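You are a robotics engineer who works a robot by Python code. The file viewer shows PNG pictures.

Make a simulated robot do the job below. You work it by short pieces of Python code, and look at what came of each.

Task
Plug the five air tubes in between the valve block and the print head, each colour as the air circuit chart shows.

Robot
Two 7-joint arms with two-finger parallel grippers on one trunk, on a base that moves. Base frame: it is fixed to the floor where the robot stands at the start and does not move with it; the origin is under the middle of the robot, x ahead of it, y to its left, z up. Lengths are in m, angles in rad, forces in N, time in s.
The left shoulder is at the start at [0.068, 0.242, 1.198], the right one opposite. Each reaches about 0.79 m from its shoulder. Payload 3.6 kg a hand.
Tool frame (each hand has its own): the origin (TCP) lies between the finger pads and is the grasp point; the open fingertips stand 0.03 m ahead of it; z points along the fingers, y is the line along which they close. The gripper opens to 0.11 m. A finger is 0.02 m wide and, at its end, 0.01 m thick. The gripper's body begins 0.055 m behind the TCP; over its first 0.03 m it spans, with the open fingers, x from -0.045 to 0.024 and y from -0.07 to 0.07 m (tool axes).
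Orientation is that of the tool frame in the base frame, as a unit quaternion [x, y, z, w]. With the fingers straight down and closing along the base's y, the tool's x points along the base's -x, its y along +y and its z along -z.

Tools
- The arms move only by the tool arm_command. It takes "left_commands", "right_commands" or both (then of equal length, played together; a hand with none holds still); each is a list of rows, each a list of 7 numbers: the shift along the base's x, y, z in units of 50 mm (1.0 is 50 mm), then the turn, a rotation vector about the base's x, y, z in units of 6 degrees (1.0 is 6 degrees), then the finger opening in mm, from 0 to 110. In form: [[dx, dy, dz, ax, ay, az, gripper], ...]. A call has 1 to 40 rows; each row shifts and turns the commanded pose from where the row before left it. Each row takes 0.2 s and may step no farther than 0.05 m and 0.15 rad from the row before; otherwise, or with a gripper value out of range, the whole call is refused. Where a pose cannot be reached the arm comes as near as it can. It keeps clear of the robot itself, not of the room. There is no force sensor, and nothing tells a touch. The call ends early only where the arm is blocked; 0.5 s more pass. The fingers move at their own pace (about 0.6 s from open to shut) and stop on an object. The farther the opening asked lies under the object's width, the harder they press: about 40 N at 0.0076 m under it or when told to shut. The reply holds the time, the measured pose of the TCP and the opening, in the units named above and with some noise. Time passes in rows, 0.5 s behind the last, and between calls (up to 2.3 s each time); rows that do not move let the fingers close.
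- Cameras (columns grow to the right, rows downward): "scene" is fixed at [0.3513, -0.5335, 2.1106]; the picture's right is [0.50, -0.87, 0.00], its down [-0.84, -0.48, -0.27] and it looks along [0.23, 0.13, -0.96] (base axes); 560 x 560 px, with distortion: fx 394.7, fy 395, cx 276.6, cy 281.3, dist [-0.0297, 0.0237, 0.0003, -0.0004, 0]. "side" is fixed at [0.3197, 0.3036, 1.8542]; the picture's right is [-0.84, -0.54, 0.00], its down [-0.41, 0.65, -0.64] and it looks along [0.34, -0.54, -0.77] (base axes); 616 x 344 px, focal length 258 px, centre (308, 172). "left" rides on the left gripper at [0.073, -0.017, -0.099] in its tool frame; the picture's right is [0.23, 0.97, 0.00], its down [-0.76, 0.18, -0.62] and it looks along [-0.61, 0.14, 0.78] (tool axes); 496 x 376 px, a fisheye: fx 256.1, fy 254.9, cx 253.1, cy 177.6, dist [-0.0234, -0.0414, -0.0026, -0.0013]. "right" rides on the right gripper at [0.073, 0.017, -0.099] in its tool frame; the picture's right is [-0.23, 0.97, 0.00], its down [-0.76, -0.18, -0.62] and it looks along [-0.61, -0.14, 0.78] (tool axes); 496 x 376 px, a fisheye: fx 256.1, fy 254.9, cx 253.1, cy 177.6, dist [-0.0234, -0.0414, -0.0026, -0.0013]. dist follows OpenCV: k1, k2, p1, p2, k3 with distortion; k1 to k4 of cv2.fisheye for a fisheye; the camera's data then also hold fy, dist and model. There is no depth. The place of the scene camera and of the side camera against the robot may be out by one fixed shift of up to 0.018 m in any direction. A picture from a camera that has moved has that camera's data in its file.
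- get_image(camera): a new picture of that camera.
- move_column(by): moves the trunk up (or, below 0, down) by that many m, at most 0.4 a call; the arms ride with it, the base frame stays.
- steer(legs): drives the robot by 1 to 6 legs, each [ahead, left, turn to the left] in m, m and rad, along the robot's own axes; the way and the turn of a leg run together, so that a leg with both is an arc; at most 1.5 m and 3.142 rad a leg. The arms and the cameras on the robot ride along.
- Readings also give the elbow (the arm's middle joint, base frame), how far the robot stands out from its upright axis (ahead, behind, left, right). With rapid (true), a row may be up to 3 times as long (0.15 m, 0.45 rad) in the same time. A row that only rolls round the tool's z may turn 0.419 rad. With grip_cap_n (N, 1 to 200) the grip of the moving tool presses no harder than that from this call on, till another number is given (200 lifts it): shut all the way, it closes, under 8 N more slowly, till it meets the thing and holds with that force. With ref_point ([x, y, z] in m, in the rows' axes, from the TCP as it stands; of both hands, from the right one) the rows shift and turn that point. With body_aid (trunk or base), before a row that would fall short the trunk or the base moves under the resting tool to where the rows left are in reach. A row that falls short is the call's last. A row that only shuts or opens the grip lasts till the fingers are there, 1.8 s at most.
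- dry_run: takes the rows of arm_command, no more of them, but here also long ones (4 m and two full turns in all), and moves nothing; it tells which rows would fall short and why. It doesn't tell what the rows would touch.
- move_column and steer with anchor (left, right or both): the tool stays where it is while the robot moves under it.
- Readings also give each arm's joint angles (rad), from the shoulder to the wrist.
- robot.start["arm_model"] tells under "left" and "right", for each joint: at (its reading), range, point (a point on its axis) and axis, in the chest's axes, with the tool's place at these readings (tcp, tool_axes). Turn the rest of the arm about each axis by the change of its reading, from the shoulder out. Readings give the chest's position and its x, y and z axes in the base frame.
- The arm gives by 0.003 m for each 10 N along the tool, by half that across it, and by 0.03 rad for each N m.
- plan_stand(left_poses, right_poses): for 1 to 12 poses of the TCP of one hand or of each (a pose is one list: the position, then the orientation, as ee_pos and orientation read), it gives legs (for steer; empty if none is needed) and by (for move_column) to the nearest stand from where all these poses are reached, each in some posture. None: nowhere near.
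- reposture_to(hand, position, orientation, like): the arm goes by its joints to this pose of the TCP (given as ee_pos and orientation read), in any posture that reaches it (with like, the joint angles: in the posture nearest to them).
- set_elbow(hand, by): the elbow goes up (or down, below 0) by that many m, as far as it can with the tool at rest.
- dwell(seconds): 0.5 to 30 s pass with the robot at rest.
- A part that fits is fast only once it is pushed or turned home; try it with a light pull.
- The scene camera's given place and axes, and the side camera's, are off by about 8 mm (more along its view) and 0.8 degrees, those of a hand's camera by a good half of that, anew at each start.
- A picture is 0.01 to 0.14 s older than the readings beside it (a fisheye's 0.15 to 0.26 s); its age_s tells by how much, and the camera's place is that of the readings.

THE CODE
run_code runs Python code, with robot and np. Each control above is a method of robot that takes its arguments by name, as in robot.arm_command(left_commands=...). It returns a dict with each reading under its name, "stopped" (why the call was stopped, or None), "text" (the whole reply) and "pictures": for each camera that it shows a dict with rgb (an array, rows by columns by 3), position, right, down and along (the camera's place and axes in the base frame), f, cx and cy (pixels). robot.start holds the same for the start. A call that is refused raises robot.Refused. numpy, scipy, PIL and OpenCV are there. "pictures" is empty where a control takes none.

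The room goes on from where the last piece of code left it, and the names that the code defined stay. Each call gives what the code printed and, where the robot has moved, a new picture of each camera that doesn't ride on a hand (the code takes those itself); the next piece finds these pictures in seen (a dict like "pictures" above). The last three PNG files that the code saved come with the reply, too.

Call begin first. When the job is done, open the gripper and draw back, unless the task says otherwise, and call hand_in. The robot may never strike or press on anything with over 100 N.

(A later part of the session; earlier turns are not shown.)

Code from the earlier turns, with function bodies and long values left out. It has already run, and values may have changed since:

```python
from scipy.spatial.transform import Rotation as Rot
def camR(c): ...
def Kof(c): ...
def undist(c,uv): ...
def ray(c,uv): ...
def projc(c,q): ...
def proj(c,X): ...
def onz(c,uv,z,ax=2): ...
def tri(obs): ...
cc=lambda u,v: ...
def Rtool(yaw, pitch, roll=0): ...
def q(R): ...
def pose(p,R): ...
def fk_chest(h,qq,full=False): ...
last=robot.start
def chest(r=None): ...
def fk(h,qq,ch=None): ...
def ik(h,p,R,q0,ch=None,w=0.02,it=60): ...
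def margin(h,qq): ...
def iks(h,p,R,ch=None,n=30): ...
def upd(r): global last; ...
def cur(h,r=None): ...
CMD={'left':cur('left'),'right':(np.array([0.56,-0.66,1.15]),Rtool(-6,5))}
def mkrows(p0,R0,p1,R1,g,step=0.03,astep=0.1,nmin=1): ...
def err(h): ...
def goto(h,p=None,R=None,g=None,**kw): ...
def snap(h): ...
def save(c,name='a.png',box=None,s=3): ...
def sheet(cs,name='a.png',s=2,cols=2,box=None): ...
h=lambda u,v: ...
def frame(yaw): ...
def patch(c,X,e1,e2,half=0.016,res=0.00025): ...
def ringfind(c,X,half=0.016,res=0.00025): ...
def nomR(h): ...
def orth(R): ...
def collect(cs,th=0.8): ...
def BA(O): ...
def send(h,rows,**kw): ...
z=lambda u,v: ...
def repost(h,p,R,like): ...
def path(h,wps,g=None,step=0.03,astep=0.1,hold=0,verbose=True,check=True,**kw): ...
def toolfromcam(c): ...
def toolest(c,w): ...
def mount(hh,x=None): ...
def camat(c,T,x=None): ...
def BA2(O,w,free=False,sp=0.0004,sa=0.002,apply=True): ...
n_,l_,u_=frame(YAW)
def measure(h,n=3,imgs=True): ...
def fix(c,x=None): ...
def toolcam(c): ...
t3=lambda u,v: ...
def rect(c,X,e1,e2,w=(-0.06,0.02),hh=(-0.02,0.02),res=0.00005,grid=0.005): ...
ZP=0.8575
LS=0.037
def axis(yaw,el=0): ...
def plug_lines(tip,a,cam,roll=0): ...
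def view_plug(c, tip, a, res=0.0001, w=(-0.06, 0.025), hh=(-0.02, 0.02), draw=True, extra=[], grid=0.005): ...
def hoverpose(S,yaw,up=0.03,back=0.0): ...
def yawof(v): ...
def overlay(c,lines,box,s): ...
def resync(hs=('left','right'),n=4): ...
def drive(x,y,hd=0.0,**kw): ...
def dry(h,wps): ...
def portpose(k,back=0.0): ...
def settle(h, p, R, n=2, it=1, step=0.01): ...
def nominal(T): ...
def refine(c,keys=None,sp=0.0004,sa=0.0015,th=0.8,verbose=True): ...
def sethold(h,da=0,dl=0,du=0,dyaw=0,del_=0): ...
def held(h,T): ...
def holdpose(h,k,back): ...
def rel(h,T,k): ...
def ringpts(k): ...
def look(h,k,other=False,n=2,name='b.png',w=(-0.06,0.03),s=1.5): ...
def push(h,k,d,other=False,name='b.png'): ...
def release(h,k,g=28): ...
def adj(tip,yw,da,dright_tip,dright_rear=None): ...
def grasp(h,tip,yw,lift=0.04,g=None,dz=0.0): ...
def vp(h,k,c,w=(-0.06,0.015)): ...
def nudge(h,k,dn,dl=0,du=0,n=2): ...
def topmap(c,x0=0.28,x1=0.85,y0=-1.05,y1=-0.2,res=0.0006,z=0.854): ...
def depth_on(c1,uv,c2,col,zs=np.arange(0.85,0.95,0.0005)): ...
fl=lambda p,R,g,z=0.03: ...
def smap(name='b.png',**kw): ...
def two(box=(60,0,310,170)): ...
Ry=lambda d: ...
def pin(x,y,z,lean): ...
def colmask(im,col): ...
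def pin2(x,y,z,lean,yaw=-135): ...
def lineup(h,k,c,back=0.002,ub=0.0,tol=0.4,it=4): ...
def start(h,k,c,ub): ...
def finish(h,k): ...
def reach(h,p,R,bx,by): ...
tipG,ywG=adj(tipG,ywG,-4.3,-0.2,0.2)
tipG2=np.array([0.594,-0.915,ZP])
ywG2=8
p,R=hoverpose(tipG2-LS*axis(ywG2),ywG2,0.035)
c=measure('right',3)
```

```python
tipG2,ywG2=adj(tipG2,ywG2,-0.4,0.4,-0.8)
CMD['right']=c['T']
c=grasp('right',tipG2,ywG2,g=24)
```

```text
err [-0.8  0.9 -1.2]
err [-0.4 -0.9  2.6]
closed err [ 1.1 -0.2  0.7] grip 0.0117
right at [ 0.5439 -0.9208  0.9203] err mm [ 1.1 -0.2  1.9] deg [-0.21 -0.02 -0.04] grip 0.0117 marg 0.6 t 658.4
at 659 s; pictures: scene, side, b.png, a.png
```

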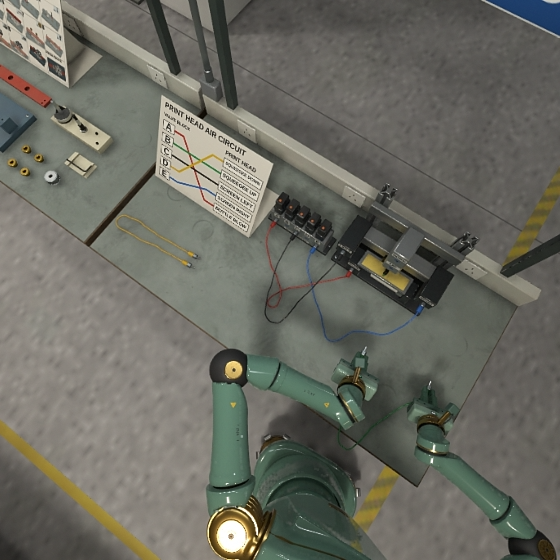

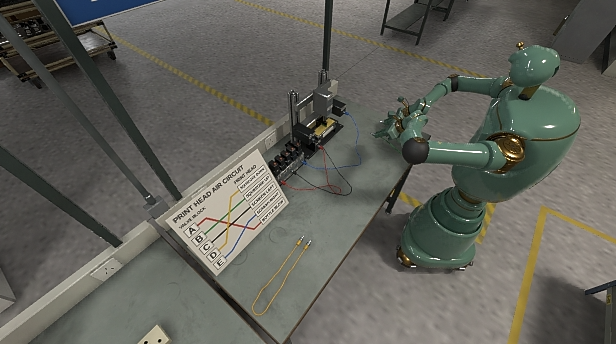

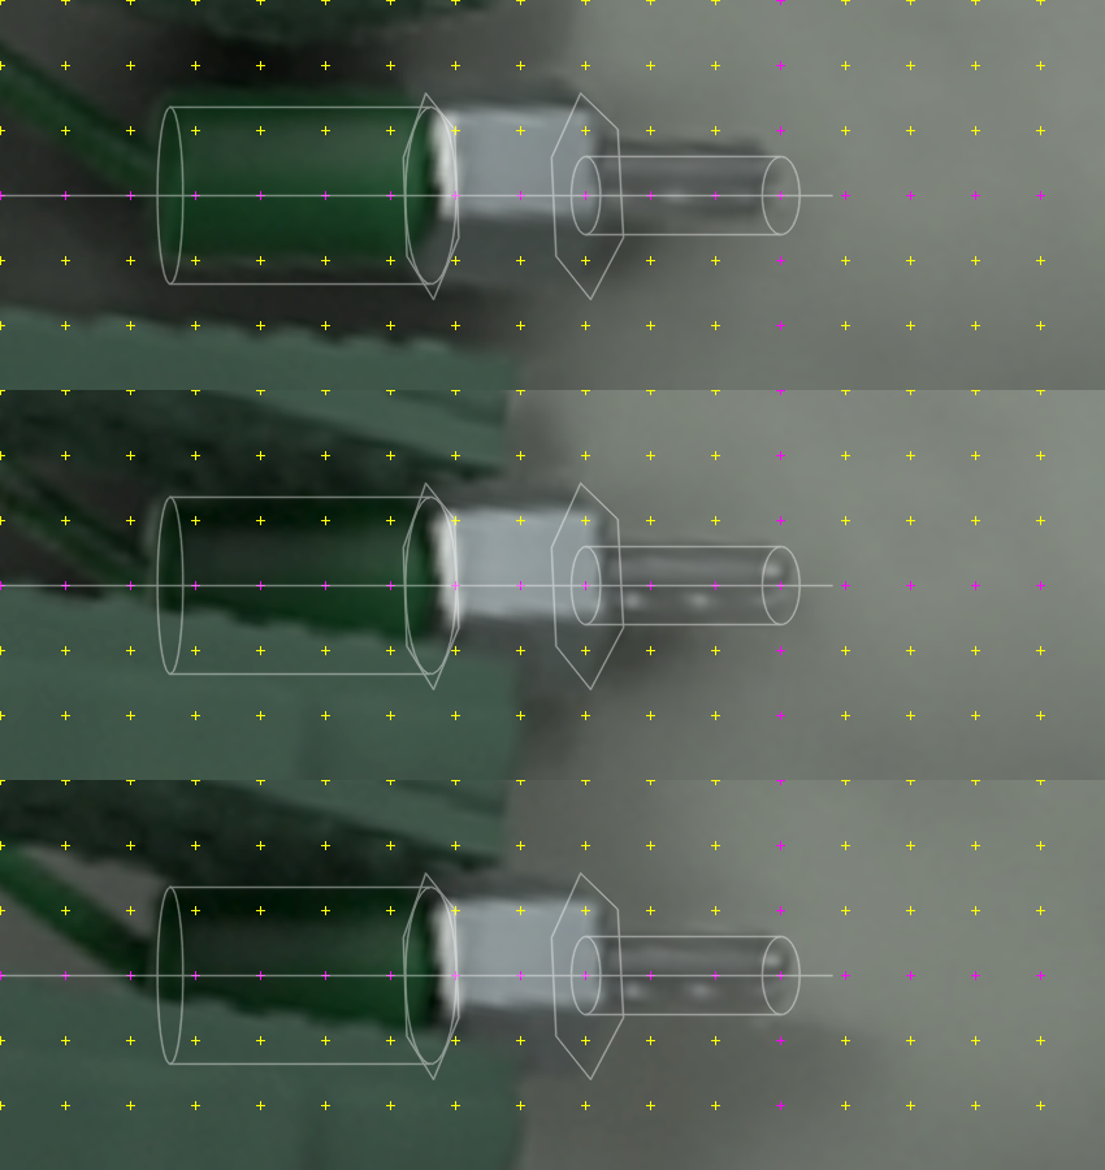

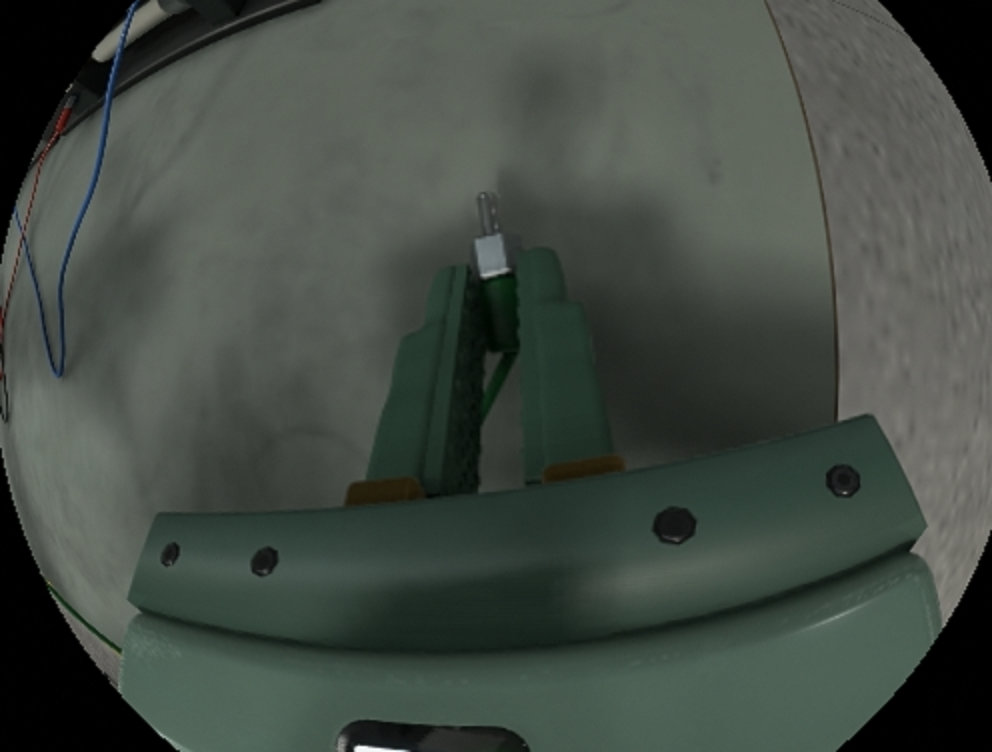

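```python
sethold('right',-0.8,0.0,-0.7,-0.2)
path('right',[(np.array([0.54,-0.96,1.02]),Rtool(0,45)),(np.array([0.535,-1.03,1.12]),Rtool(-6,45))],step=0.02)
path('left',[(np.array([0.53,-0.68,1.12]),Rtool(-6,45))],step=0.02)
drive(0.02,-0.42); drive(0.11,-0.40)
p,R=holdpose('left','B',0.025)
print(p, dry('left',[(p-0.05*n_+[0,0,0.06],R),(p,R),(p+0.05*n_,R)]))
p,R=holdpose('right','UP',0.025)
print(p, dry('right',[(p-0.05*n_+[0,0,0.01],R),(p,R),(p+0.05*n_,R)]))
c=measure('right',2); save(c,'a.png',s=2)
```

```text
right at [ 0.5361 -1.0319  1.1209] err mm [ 1.1 -1.9  0.9] deg [0.06 0.14 0.19] grip 0.0117 marg 0.39 t 662.4
left at [ 0.5323 -0.6795  1.1206] err mm [2.3 0.5 0.6] deg [-0.02  0.29  0.4 ] grip 0.0121 marg 0.39 t 664.3
base [0.0208, -0.4208, 0.008] None [ 0.5518 -0.2677  1.1192] [ 0.5585 -0.6171  1.1212]
base [0.1079, -0.4005, -0.005] None [ 0.6422 -0.2518  1.1198] [ 0.6462 -0.6011  1.1217]
[ 0.7459 -0.2856  0.9174] every row is in reach
[ 0.7108 -0.6343  1.0887] every row is in reach
at 675 s; pictures: scene, side, a.png
```

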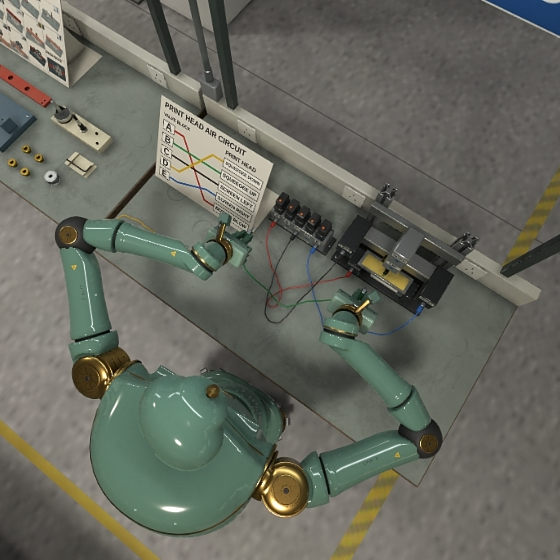

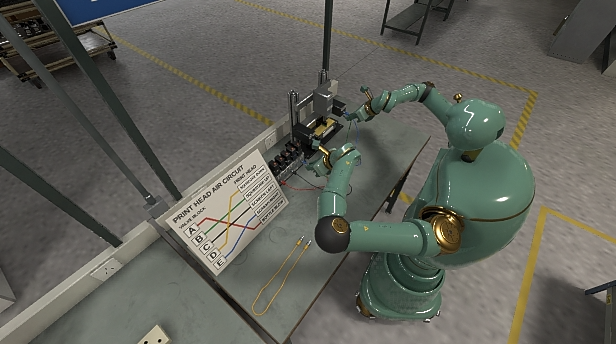

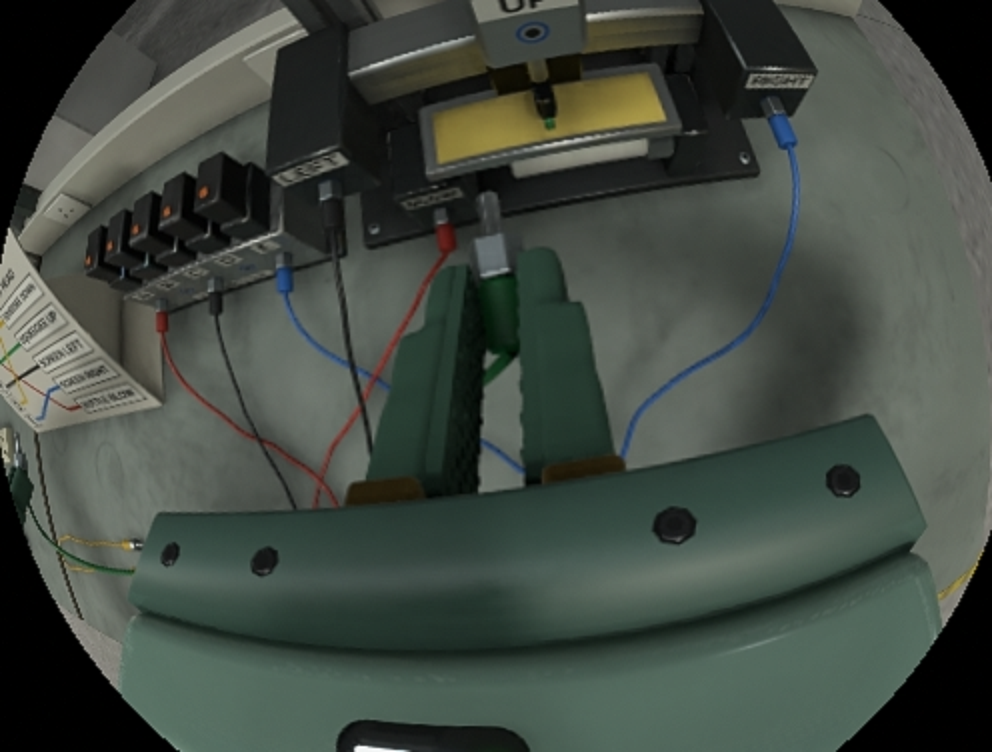

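```python
release.__defaults__=(24,)
p,R=holdpose('left','B',0.025)
path('left',[(p-0.06*n_+[0,0,0.10],R),(p-0.008*n_+[0,0,0.02],R),(p,R)],step=0.015)
cs=look('left','B',w=(-0.06,0.04),s=1.2); c=cs[0]
save(c,'a.png',s=2)
```

```text
left at [ 0.7453 -0.2846  0.9172] err mm [-0.6  1.  -0.2] deg [0.04 0.24 0.23] grip 0.0121 marg 0.66 t 678.6
left rings ['B', 'D'] shift [0.21 0.43 0.08] [ 0.01 -0.01  0.01] res px 0.05
tip-port [-25.41   1.31   0.21] [ 0.25 -0.24]
at 680 s; pictures: scene, side, b.png, a.png
```

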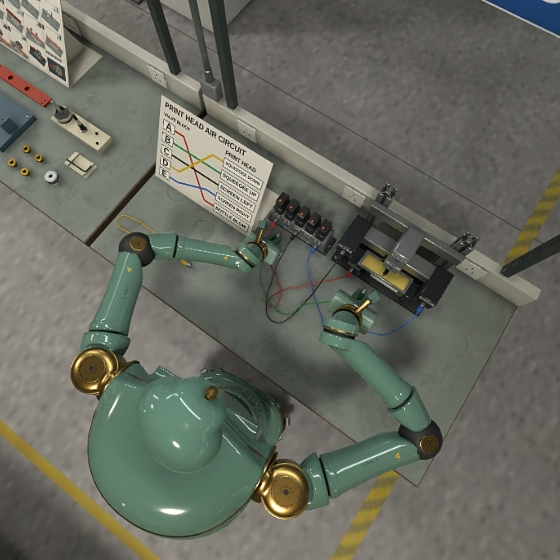

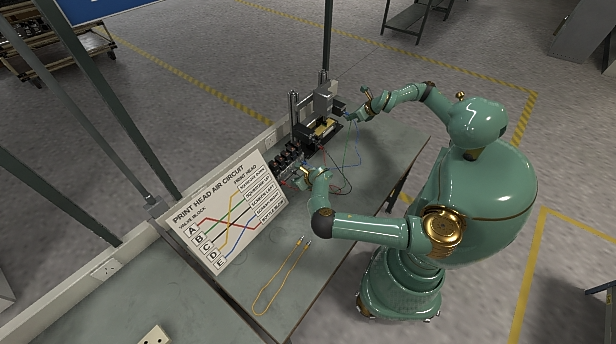

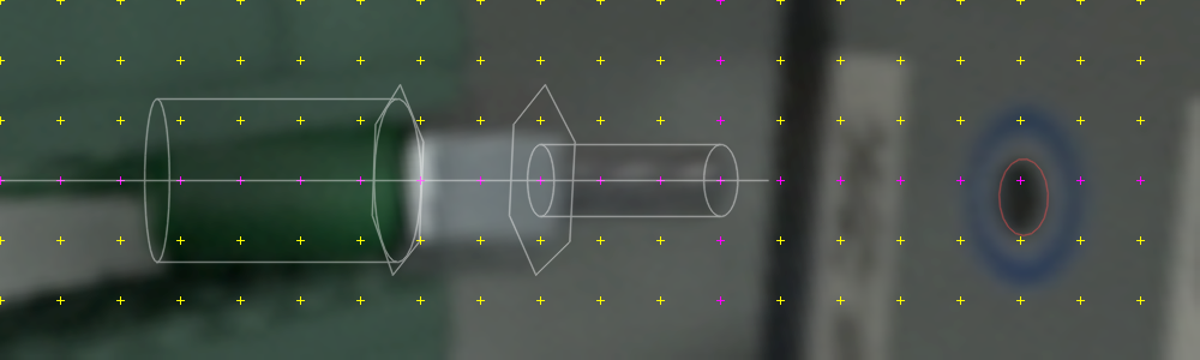

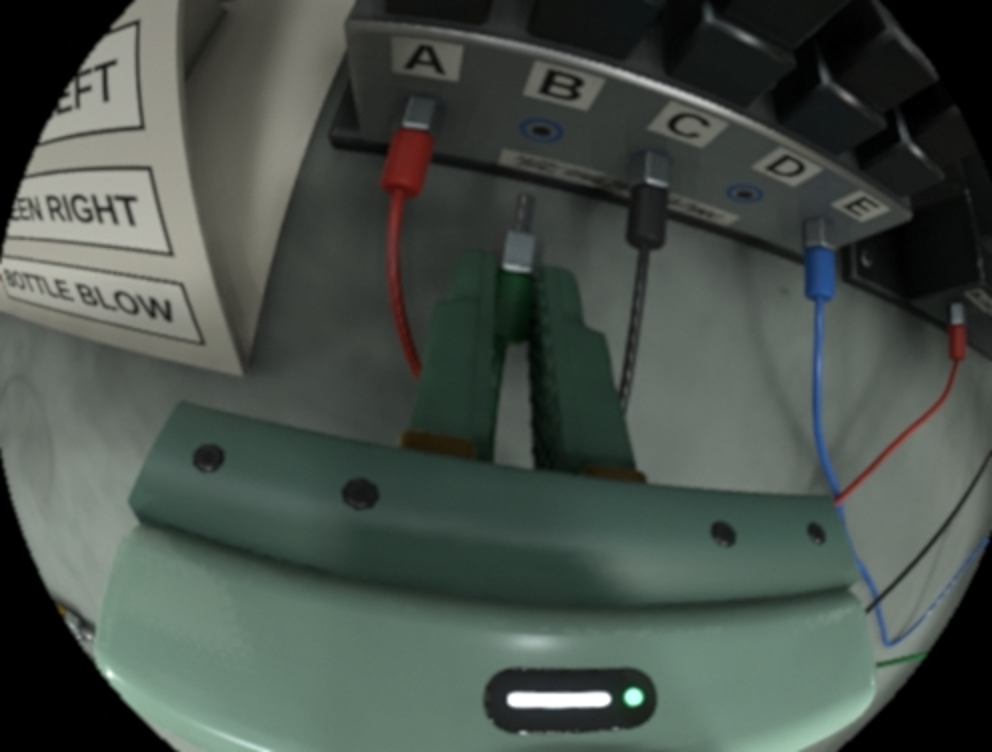

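```python
c=start('left','B',c,-0.9)
```

```text
tip-port [-1.53 -0.33 -0.18] [-0.2   0.34]
tip-port [-1.26 -0.19 -1.09] [-0.22  0.47]
cmd [ 4.    0.26 -1.4 ] real [ 3.36  0.36 -0.78] [-0.32  0.45] grip 0.0121
cmd [ 7.    0.26 -1.4 ] real [ 5.19 -0.22 -1.61] [-0.18  0.25] grip 0.0121
at 688 s; pictures: scene, side, b.png
```

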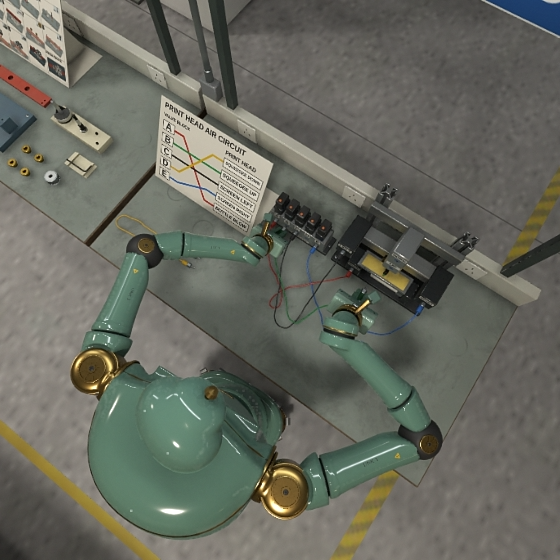

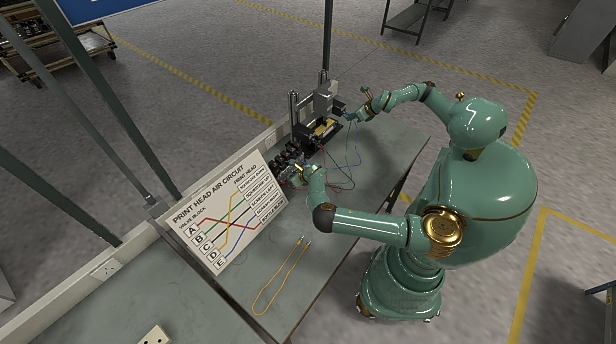

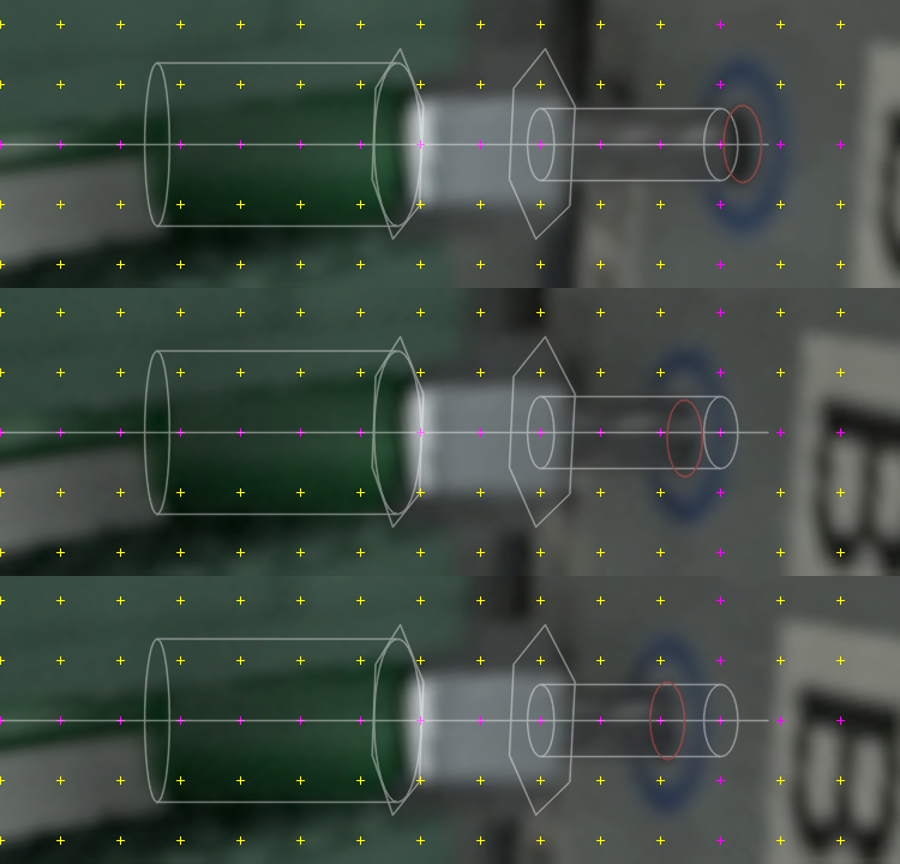

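```python
print(finish('left','B'))
```

```text
no rings
cmd [13.    0.26 -1.4 ] real [ 9.6   0.12 -0.81] [-0.21  0.09] grip 0.0121
no rings
cmd [19.    0.26 -1.4 ] real [14.48 -0.04 -1.3 ] [-0.21 -0.1 ] grip 0.0121
no rings
cmd [23.    0.26 -1.4 ] real [14.98 -0.39 -1.15] [-0.25 -0.27] grip 0.0121
no rings
cmd [11.3   0.26 -1.4 ] real [15.05 -1.   -0.99] [-0.28  0.66] grip 0.0121
left at [ 0.747  -0.2859  0.9584] err mm [ 0.6 -0.5  2.4] deg [-0.02 -0.27 -0.28] grip 0.024 marg 0.66 t 700.2
no rings
True
at 701 s; pictures: scene, side, b.png
```

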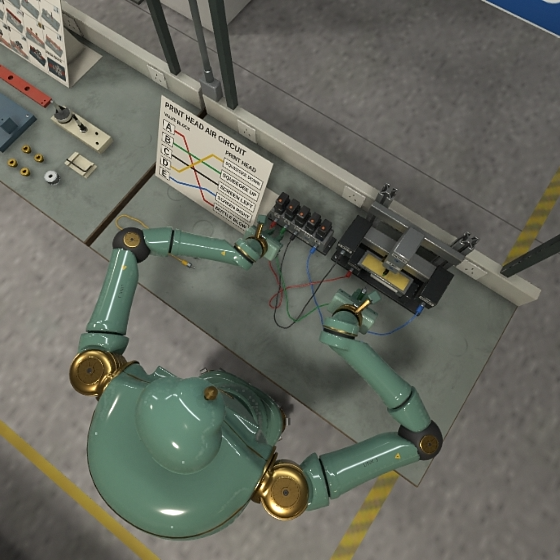

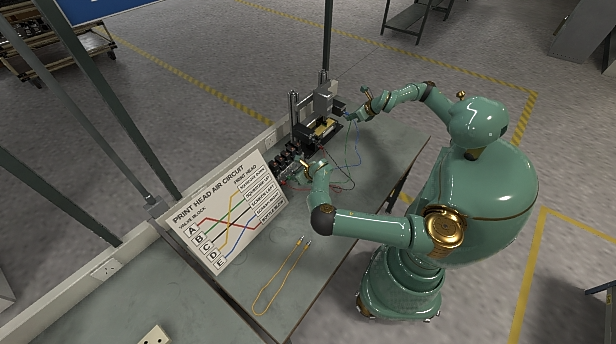

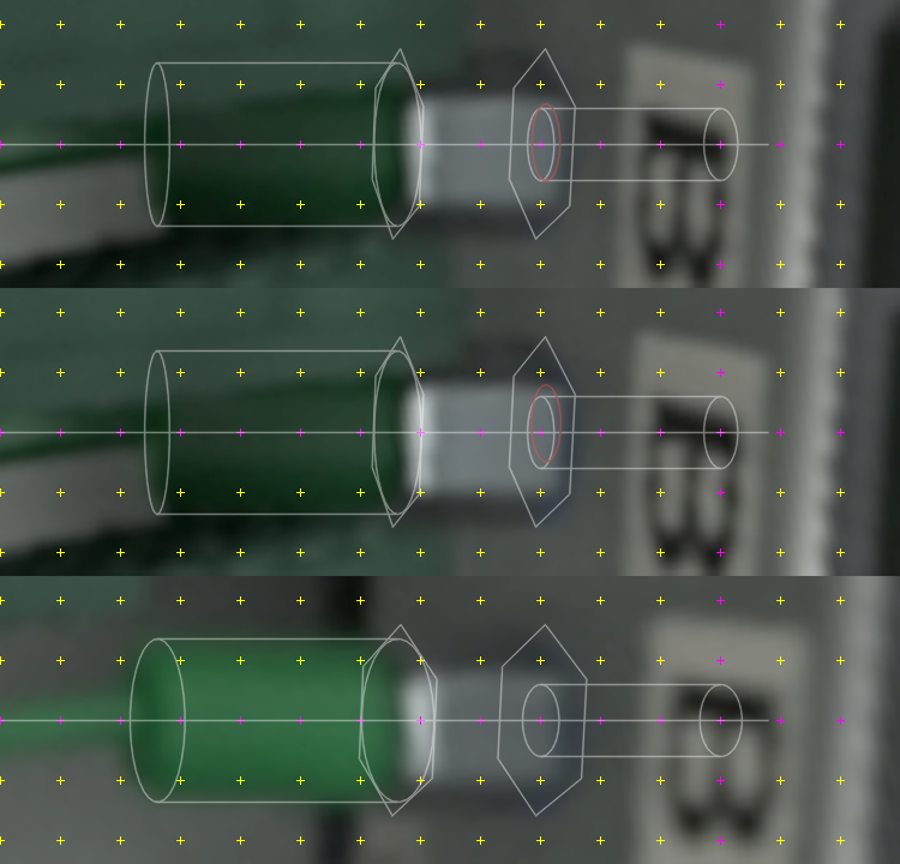

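```python
path('left',[(np.array([0.70,-0.28,1.02]),None),(np.array([0.62,-0.24,1.08]),None)],step=0.025)
p,R=holdpose('right','UP',0.025)
path('right',[(p-0.025*n_+[0,0,0.005],R),(p,R)],step=0.012)
cs=look('right','UP',w=(-0.06,0.04),s=1.2); c=cs[0]
save(c,'a.png',s=2)
```

```text
left at [ 0.6193 -0.2403  1.0796] err mm [-0.7 -0.3 -0.4] deg [-0.13 -0.26 -0.33] grip 0.024 marg 0.27 t 703.6
right at [ 0.7111 -0.6331  1.088 ] err mm [ 0.3  1.2 -0.7] deg [0.12 0.13 0.04] grip 0.0117 marg 0.64 t 705.7
right rings ['UP'] shift [ 0.05 -0.03  0.03] [-0. -0. -0.] res px 0.01
tip-port [-25.     0.95  -0.66] [-0.   -0.11]
at 707 s; pictures: scene, side, b.png, a.png
```

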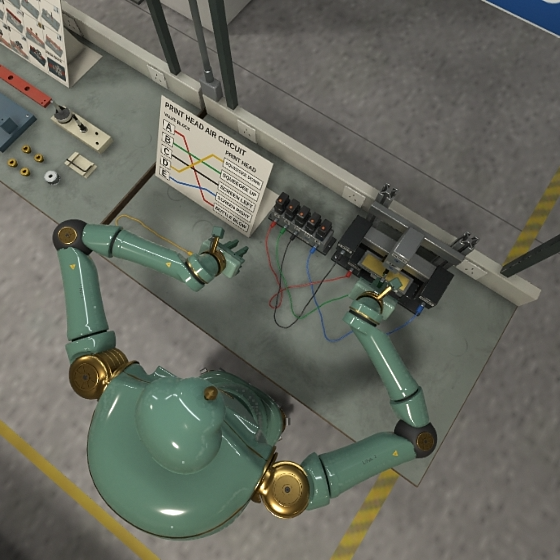

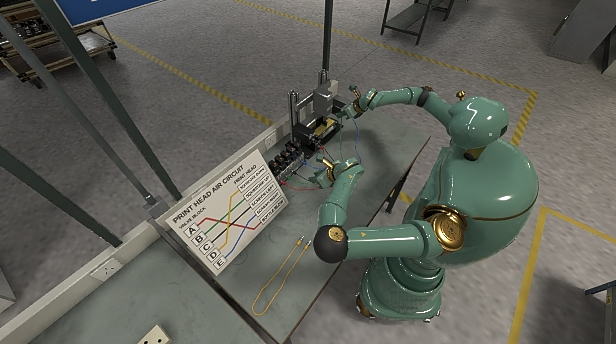

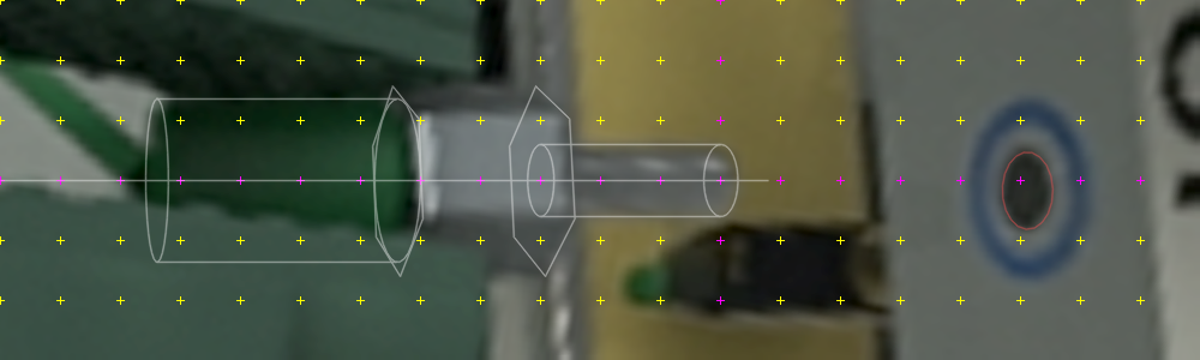

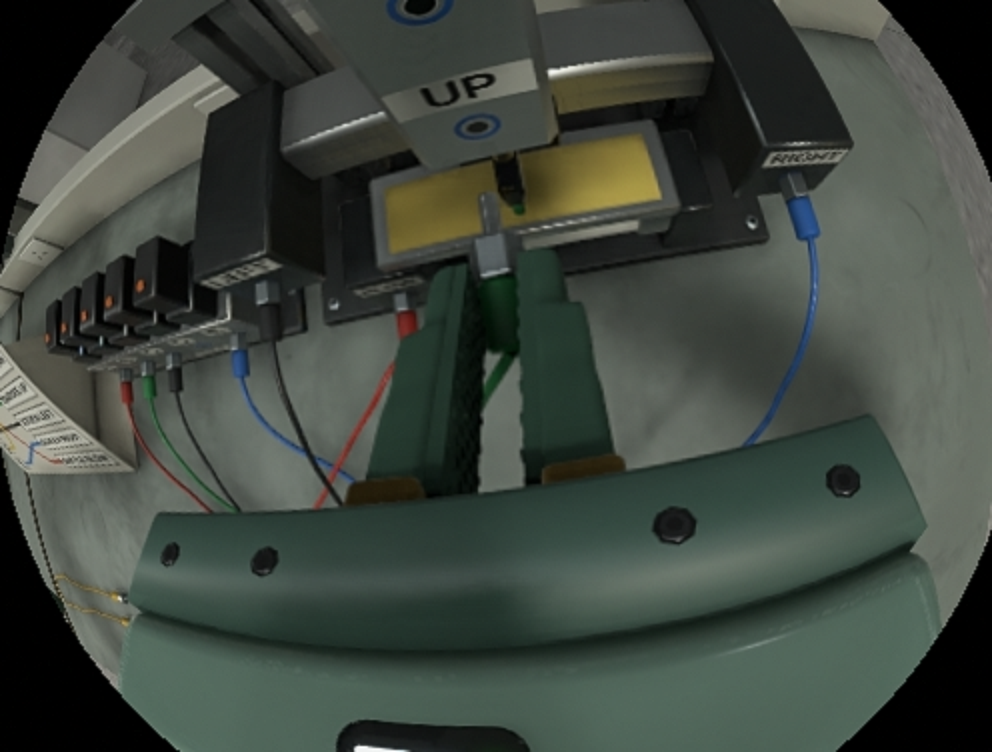

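```python
c=start('right','UP',c,-1.1)
```

```text
tip-port [-1.91 -0.28 -0.54] [-0.01 -0.23]
cmd [ 4.   0.  -1.1] real [ 3.8   0.33 -1.17] [ 0.12 -0.19] grip 0.0117
cmd [ 7.   0.  -1.1] real [ 6.9   0.24 -1.17] [ 0.17 -0.29] grip 0.0117
at 713 s; pictures: scene, side, b.png
```

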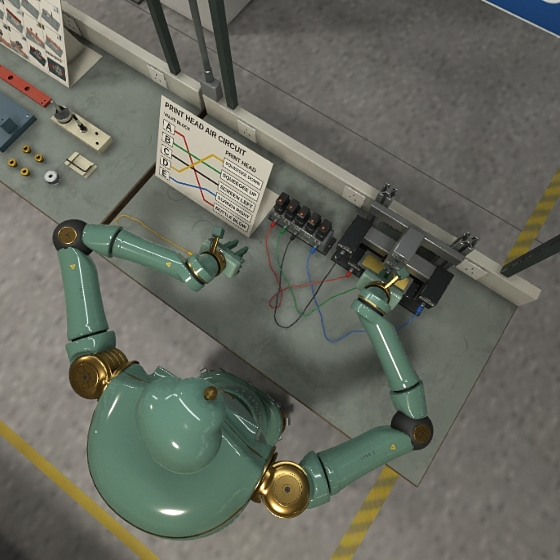

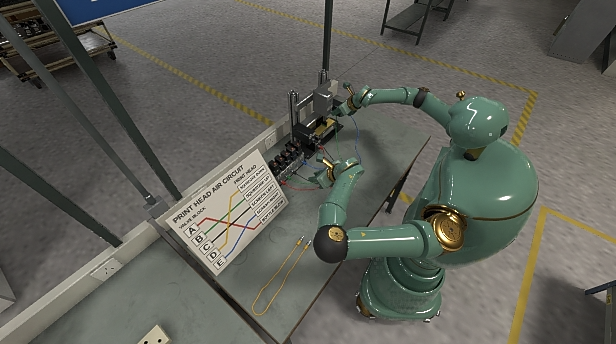

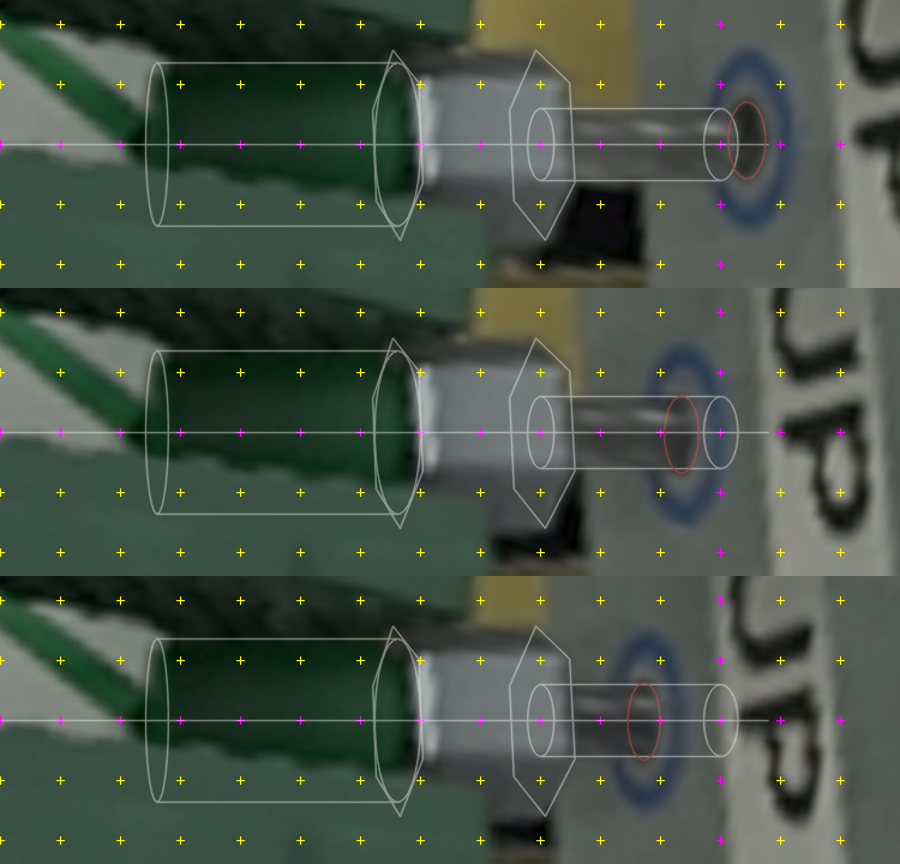

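```python
print(finish('right','UP'))
```

```text
cmd [13.   0.  -1.1] real [10.99  0.48 -1.88] [ 0.3  -0.41] grip 0.0117
cmd [19.   0.  -1.1] real [16.14  0.48 -1.72] [ 0.29 -0.4 ] grip 0.0117
cmd [23.   0.  -1.1] real [15.8   0.38 -1.29] [ 0.25 -1.06] grip 0.0117
cmd [11.3  0.  -1.1] real [15.77  0.35 -1.37] [0.12 0.47] grip 0.0117
right at [ 0.7106 -0.6359  1.1272] err mm [-0.7 -1.5 -0.4] deg [-0.14 -0.22  0.31] grip 0.0239 marg 0.65 t 726.2
True
at 727 s; pictures: scene, side, b.png
```

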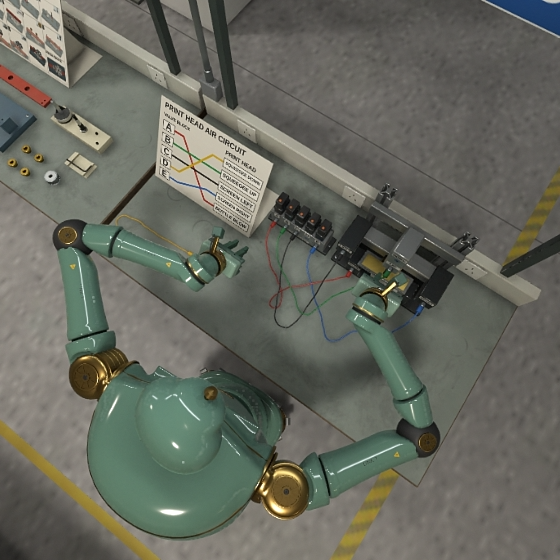

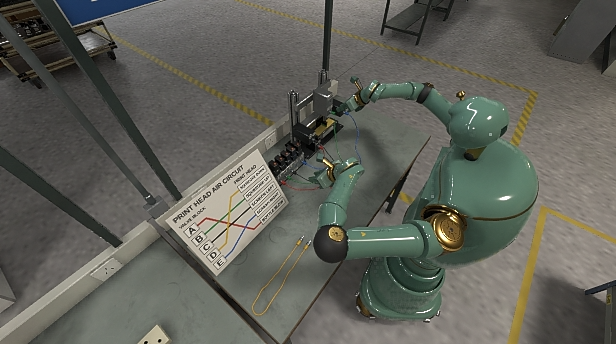

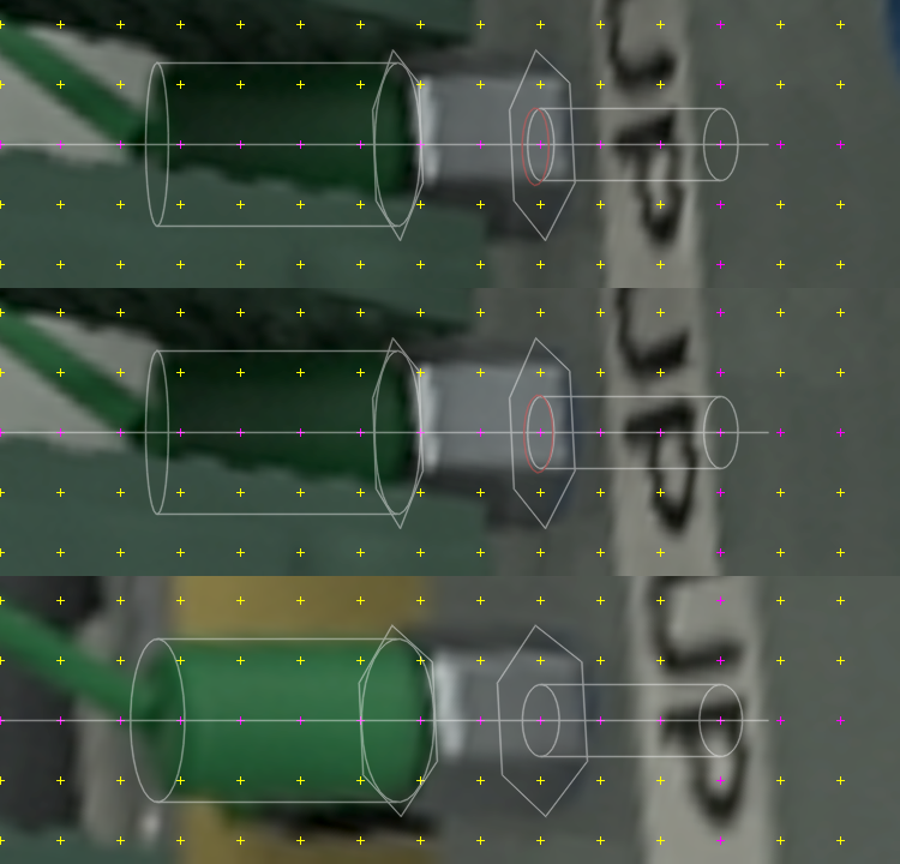

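```python
path('right',[(np.array([0.66,-0.64,1.17]),None),(np.array([0.62,-0.66,1.17]),None)],step=0.025)
def reach2(h,p,R,bx,by,hd):
    b=last['robot x, y, heading']; Rz=Rot.from_euler('z',b[2]-np.radians(hd)).as_matrix()
    pp=Rz@(np.array(p)-[bx,by,0])+[b[0],b[1],0]
    qq,e=ik(h,pp,Rz@R,np.array(last[h+'_joint angles']),None)
    m=margin(h,qq); return round(float(e),3),round(float(m.min()),2),int(m.argmin())+1
for b in [(0.13,0.1,0),(0.13,0.2,0),(0.1,0.1,-20),(0.12,0.2,-20),(0.12,0.2,-35),(0.14,0.3,-35),(0.14,0.3,-45),(0.12,0.2,-50),(0.14,0.35,-55),(0.1,0.1,-50)]:
    print(b,'R',reach2('right',*hoverpose((0.552,-0.056,ZP),-92,0.0),*b),reach2('right',*hoverpose((0.552,-0.056,ZP),-92,0.08),*b),'L',reach2('left',*hoverpose((0.589,-0.055,ZP),-92,0.0),*b),reach2('left',*hoverpose((0.589,-0.055,ZP),-92,0.08),*b))
cs=smap('a.png',x0=0.3,x1=0.95,y0=-0.45,y1=0.5,res=0.0009)
```

```text
right at [ 0.6193 -0.6611  1.1711] err mm [-0.7 -1.1  1.1] deg [-0.25 -0.32  0.27] grip 0.0239 marg 0.32 t 728.7
(0.13, 0.1, 0) R (0.0, 0.46, 3) (0.0, 0.36, 5) L (0.001, 0.0, 3) (0.064, 0.0, 7)
(0.13, 0.2, 0) R (0.0, 0.49, 6) (0.0, 0.44, 3) L (0.025, 0.0, 2) (0.085, 0.0, 7)
(0.1, 0.1, -20) R (0.0, 0.04, 2) (0.0, 0.06, 2) L (0.0, 0.08, 3) (0.028, 0.0, 7)
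(0.12, 0.2, -20) R (0.0, 0.39, 2) (0.0, 0.39, 2) L (0.0, 0.1, 3) (0.001, 0.0, 7)
(0.12, 0.2, -35) R (0.0, 0.03, 2) (0.0, 0.05, 2) L (0.0, 0.42, 3) (0.0, 0.49, 7)
(0.14, 0.3, -35) R (0.0, 0.34, 2) (0.0, 0.36, 2) L (0.0, 0.39, 3) (0.0, 0.51, 7)
(0.14, 0.3, -45) R (0.0, 0.06, 2) (0.0, 0.11, 2) L (0.0, 0.51, 3) (0.0, 0.58, 3)
(0.12, 0.2, -50) R (0.2, 0.0, 2) (0.168, 0.0, 2) L (0.0, 0.48, 3) (0.0, 0.36, 4)
(0.14, 0.35, -55) R (0.122, 0.0, 2) (0.067, 0.0, 2) L (0.0, 0.54, 3) (0.0, 0.6, 3)
(0.1, 0.1, -50) R (0.335, 0.0, 2) (0.308, 0.0, 2) L (0.0, 0.34, 3) (0.0, 0.17, 7)
at 729 s; pictures: scene, side, a.png
```

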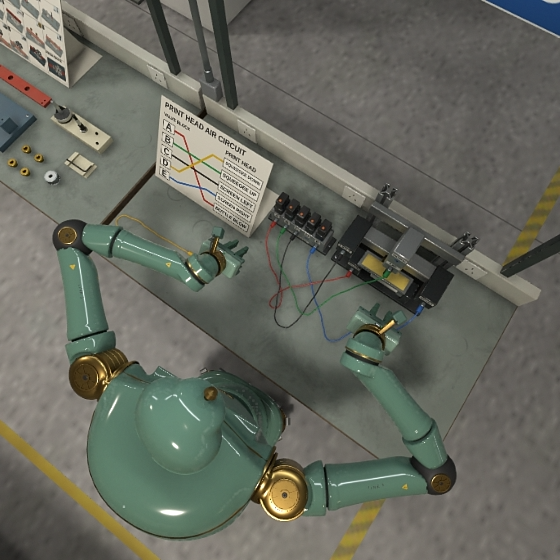

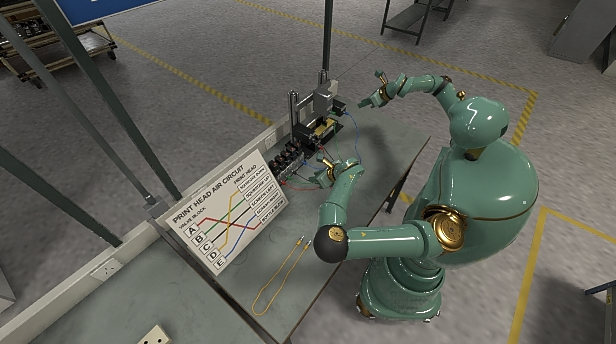

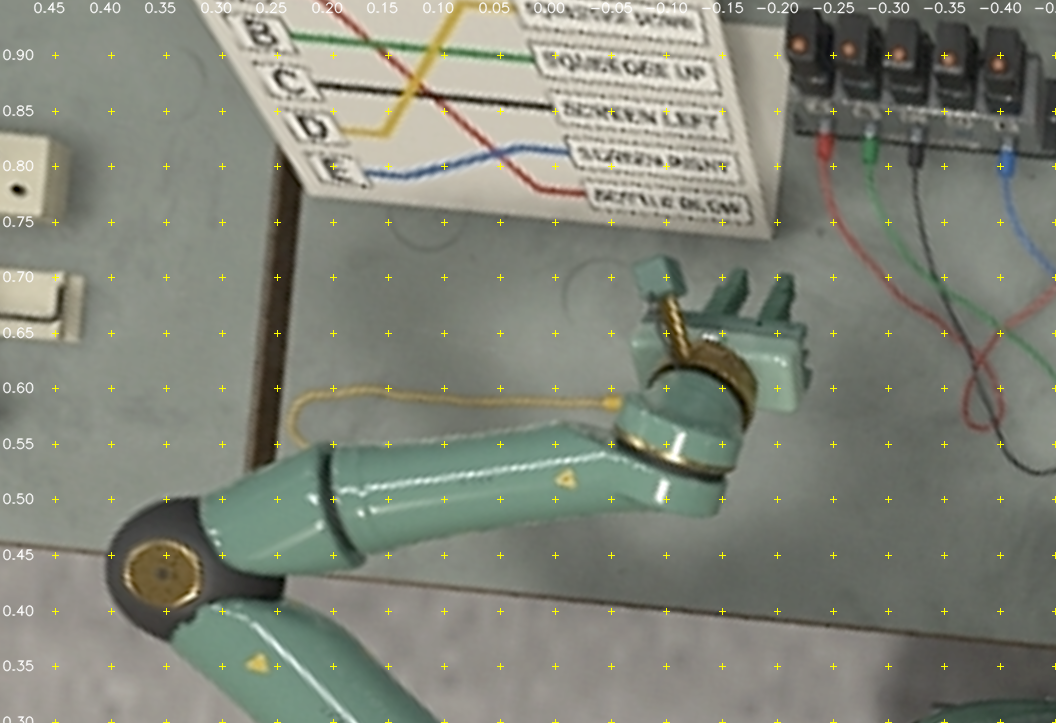

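```python
drive(0.05,-0.3); drive(0.06,0.27); drive(0.06,0.28,np.radians(-33)); drive(0.12,0.28,np.radians(-33))
print(yawof(CMD['left'][1][:,2]) if True else '',CMD)
p,R=hoverpose((0.552,-0.056,ZP),-92,0.035)
print(dry('right',[(np.array([0.48,-0.12,1.05]),Rtool(-70,45)),(p+[0,0,0.05],R),(p,R),(p-[0,0,0.035],R)]))
cs=smap('a.png',x0=0.3,x1=0.95,y0=-0.45,y1=0.5,res=0.0009)
```

```text
base [0.0531, -0.301, 0.006] None [ 0.5603 -0.1393  1.0802] [ 0.5613 -0.5584  1.1696]
base [0.0684, 0.278, -0.013] None [0.5756 0.4313 1.0793] [0.572  0.0135 1.1693]
base [0.0563, 0.2843, -0.568] None [0.5704 0.1426 1.0786] [ 0.3451 -0.2112  1.1698]
base [0.1229, 0.2796, -0.576] None [0.6333 0.1328 1.0793] [ 0.4046 -0.2185  1.1694]
-39.72335561616389 {'left': (array([0.6333, 0.1328, 1.0793]), array([[ 0.5418, -0.6385,  0.5466],
       [-0.4487, -0.7696, -0.4542],
       [ 0.7107,  0.0008, -0.7035]])), 'right': (array([ 0.4046, -0.2185,  1.1694]), array([[ 0.5532, -0.6227,  0.5534],
       [-0.4374, -0.7824, -0.4432],
       [ 0.709 ,  0.0031, -0.7052]]))}
right hand would fall short: row 2, 3 (row 2: the arm would meet the other arm; short by 0.024 m and 0.07 rad; another posture of the arm reaches the last pose; with body_aid the robot looks for a place from which the rows are in reach)
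at 747 s; pictures: scene, side, a.png
```

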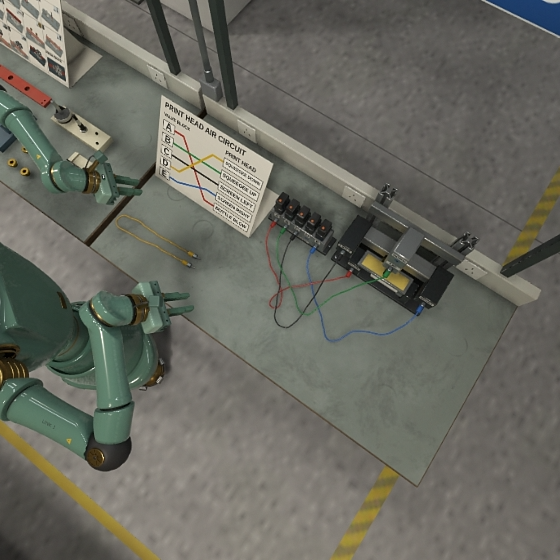

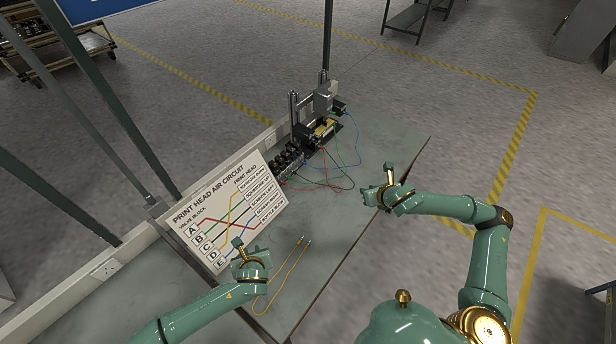

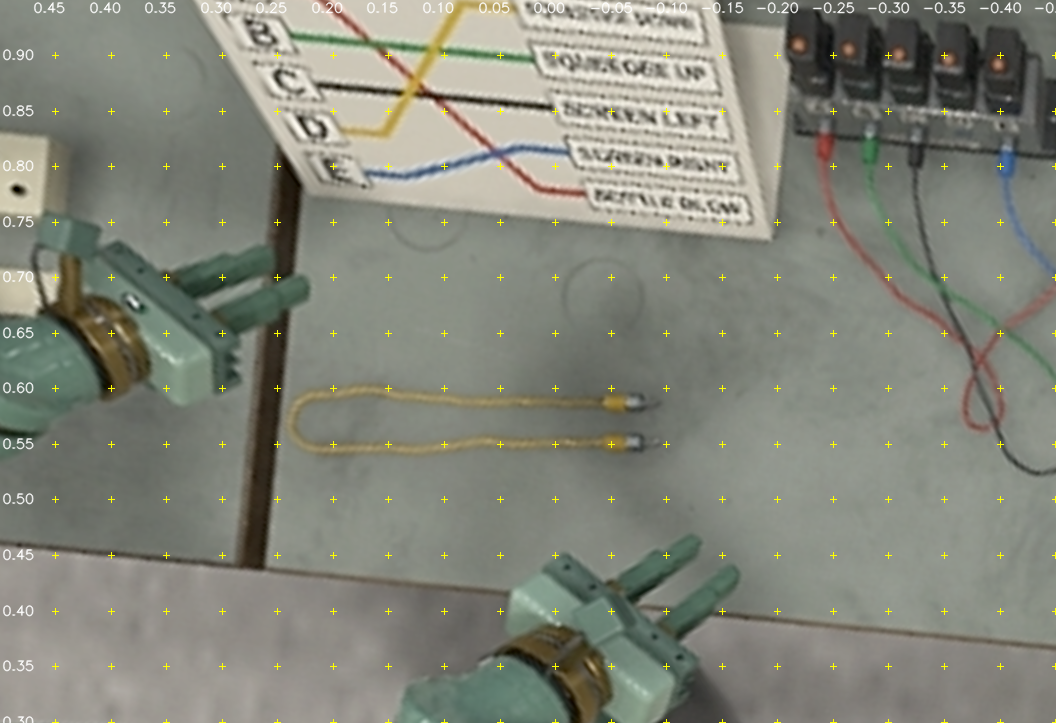

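```python
path('left',[(np.array([0.66,0.28,1.17]),Rtool(-40,45))],step=0.03)
tipY2=np.array([0.552,-0.093,ZP]); ywY2=-90
p,R=hoverpose(tipY2-LS*axis(ywY2),ywY2,0.035)
wps=[(np.array([0.48,-0.12,1.05]),Rtool(-70,45)),(p+[0,0,0.05],R),(p,R)]
print(dry('right',wps+[(p-[0,0,0.035],R)]))
path('right',wps,g=24,step=0.03)
c=measure('right',3)
save(c,'a.png',s=2); save(view_plug(c,tipY2,axis(ywY2)),'b.png',s=1.2)
```

```text
left at [0.6596 0.2791 1.1689] err mm [-0.4 -0.9 -1.1] deg [0.08 0.08 0.16] grip 0.024 marg 0.14 t 748.3
every row is in reach
right at [ 0.55   -0.0421  0.9144] err mm [-2.  -0.6 -0. ] deg [ 0.1  -0.03 -0.07] grip 0.0239 marg 0.29 t 751.4
at 753 s; pictures: scene, side, a.png, b.png
```

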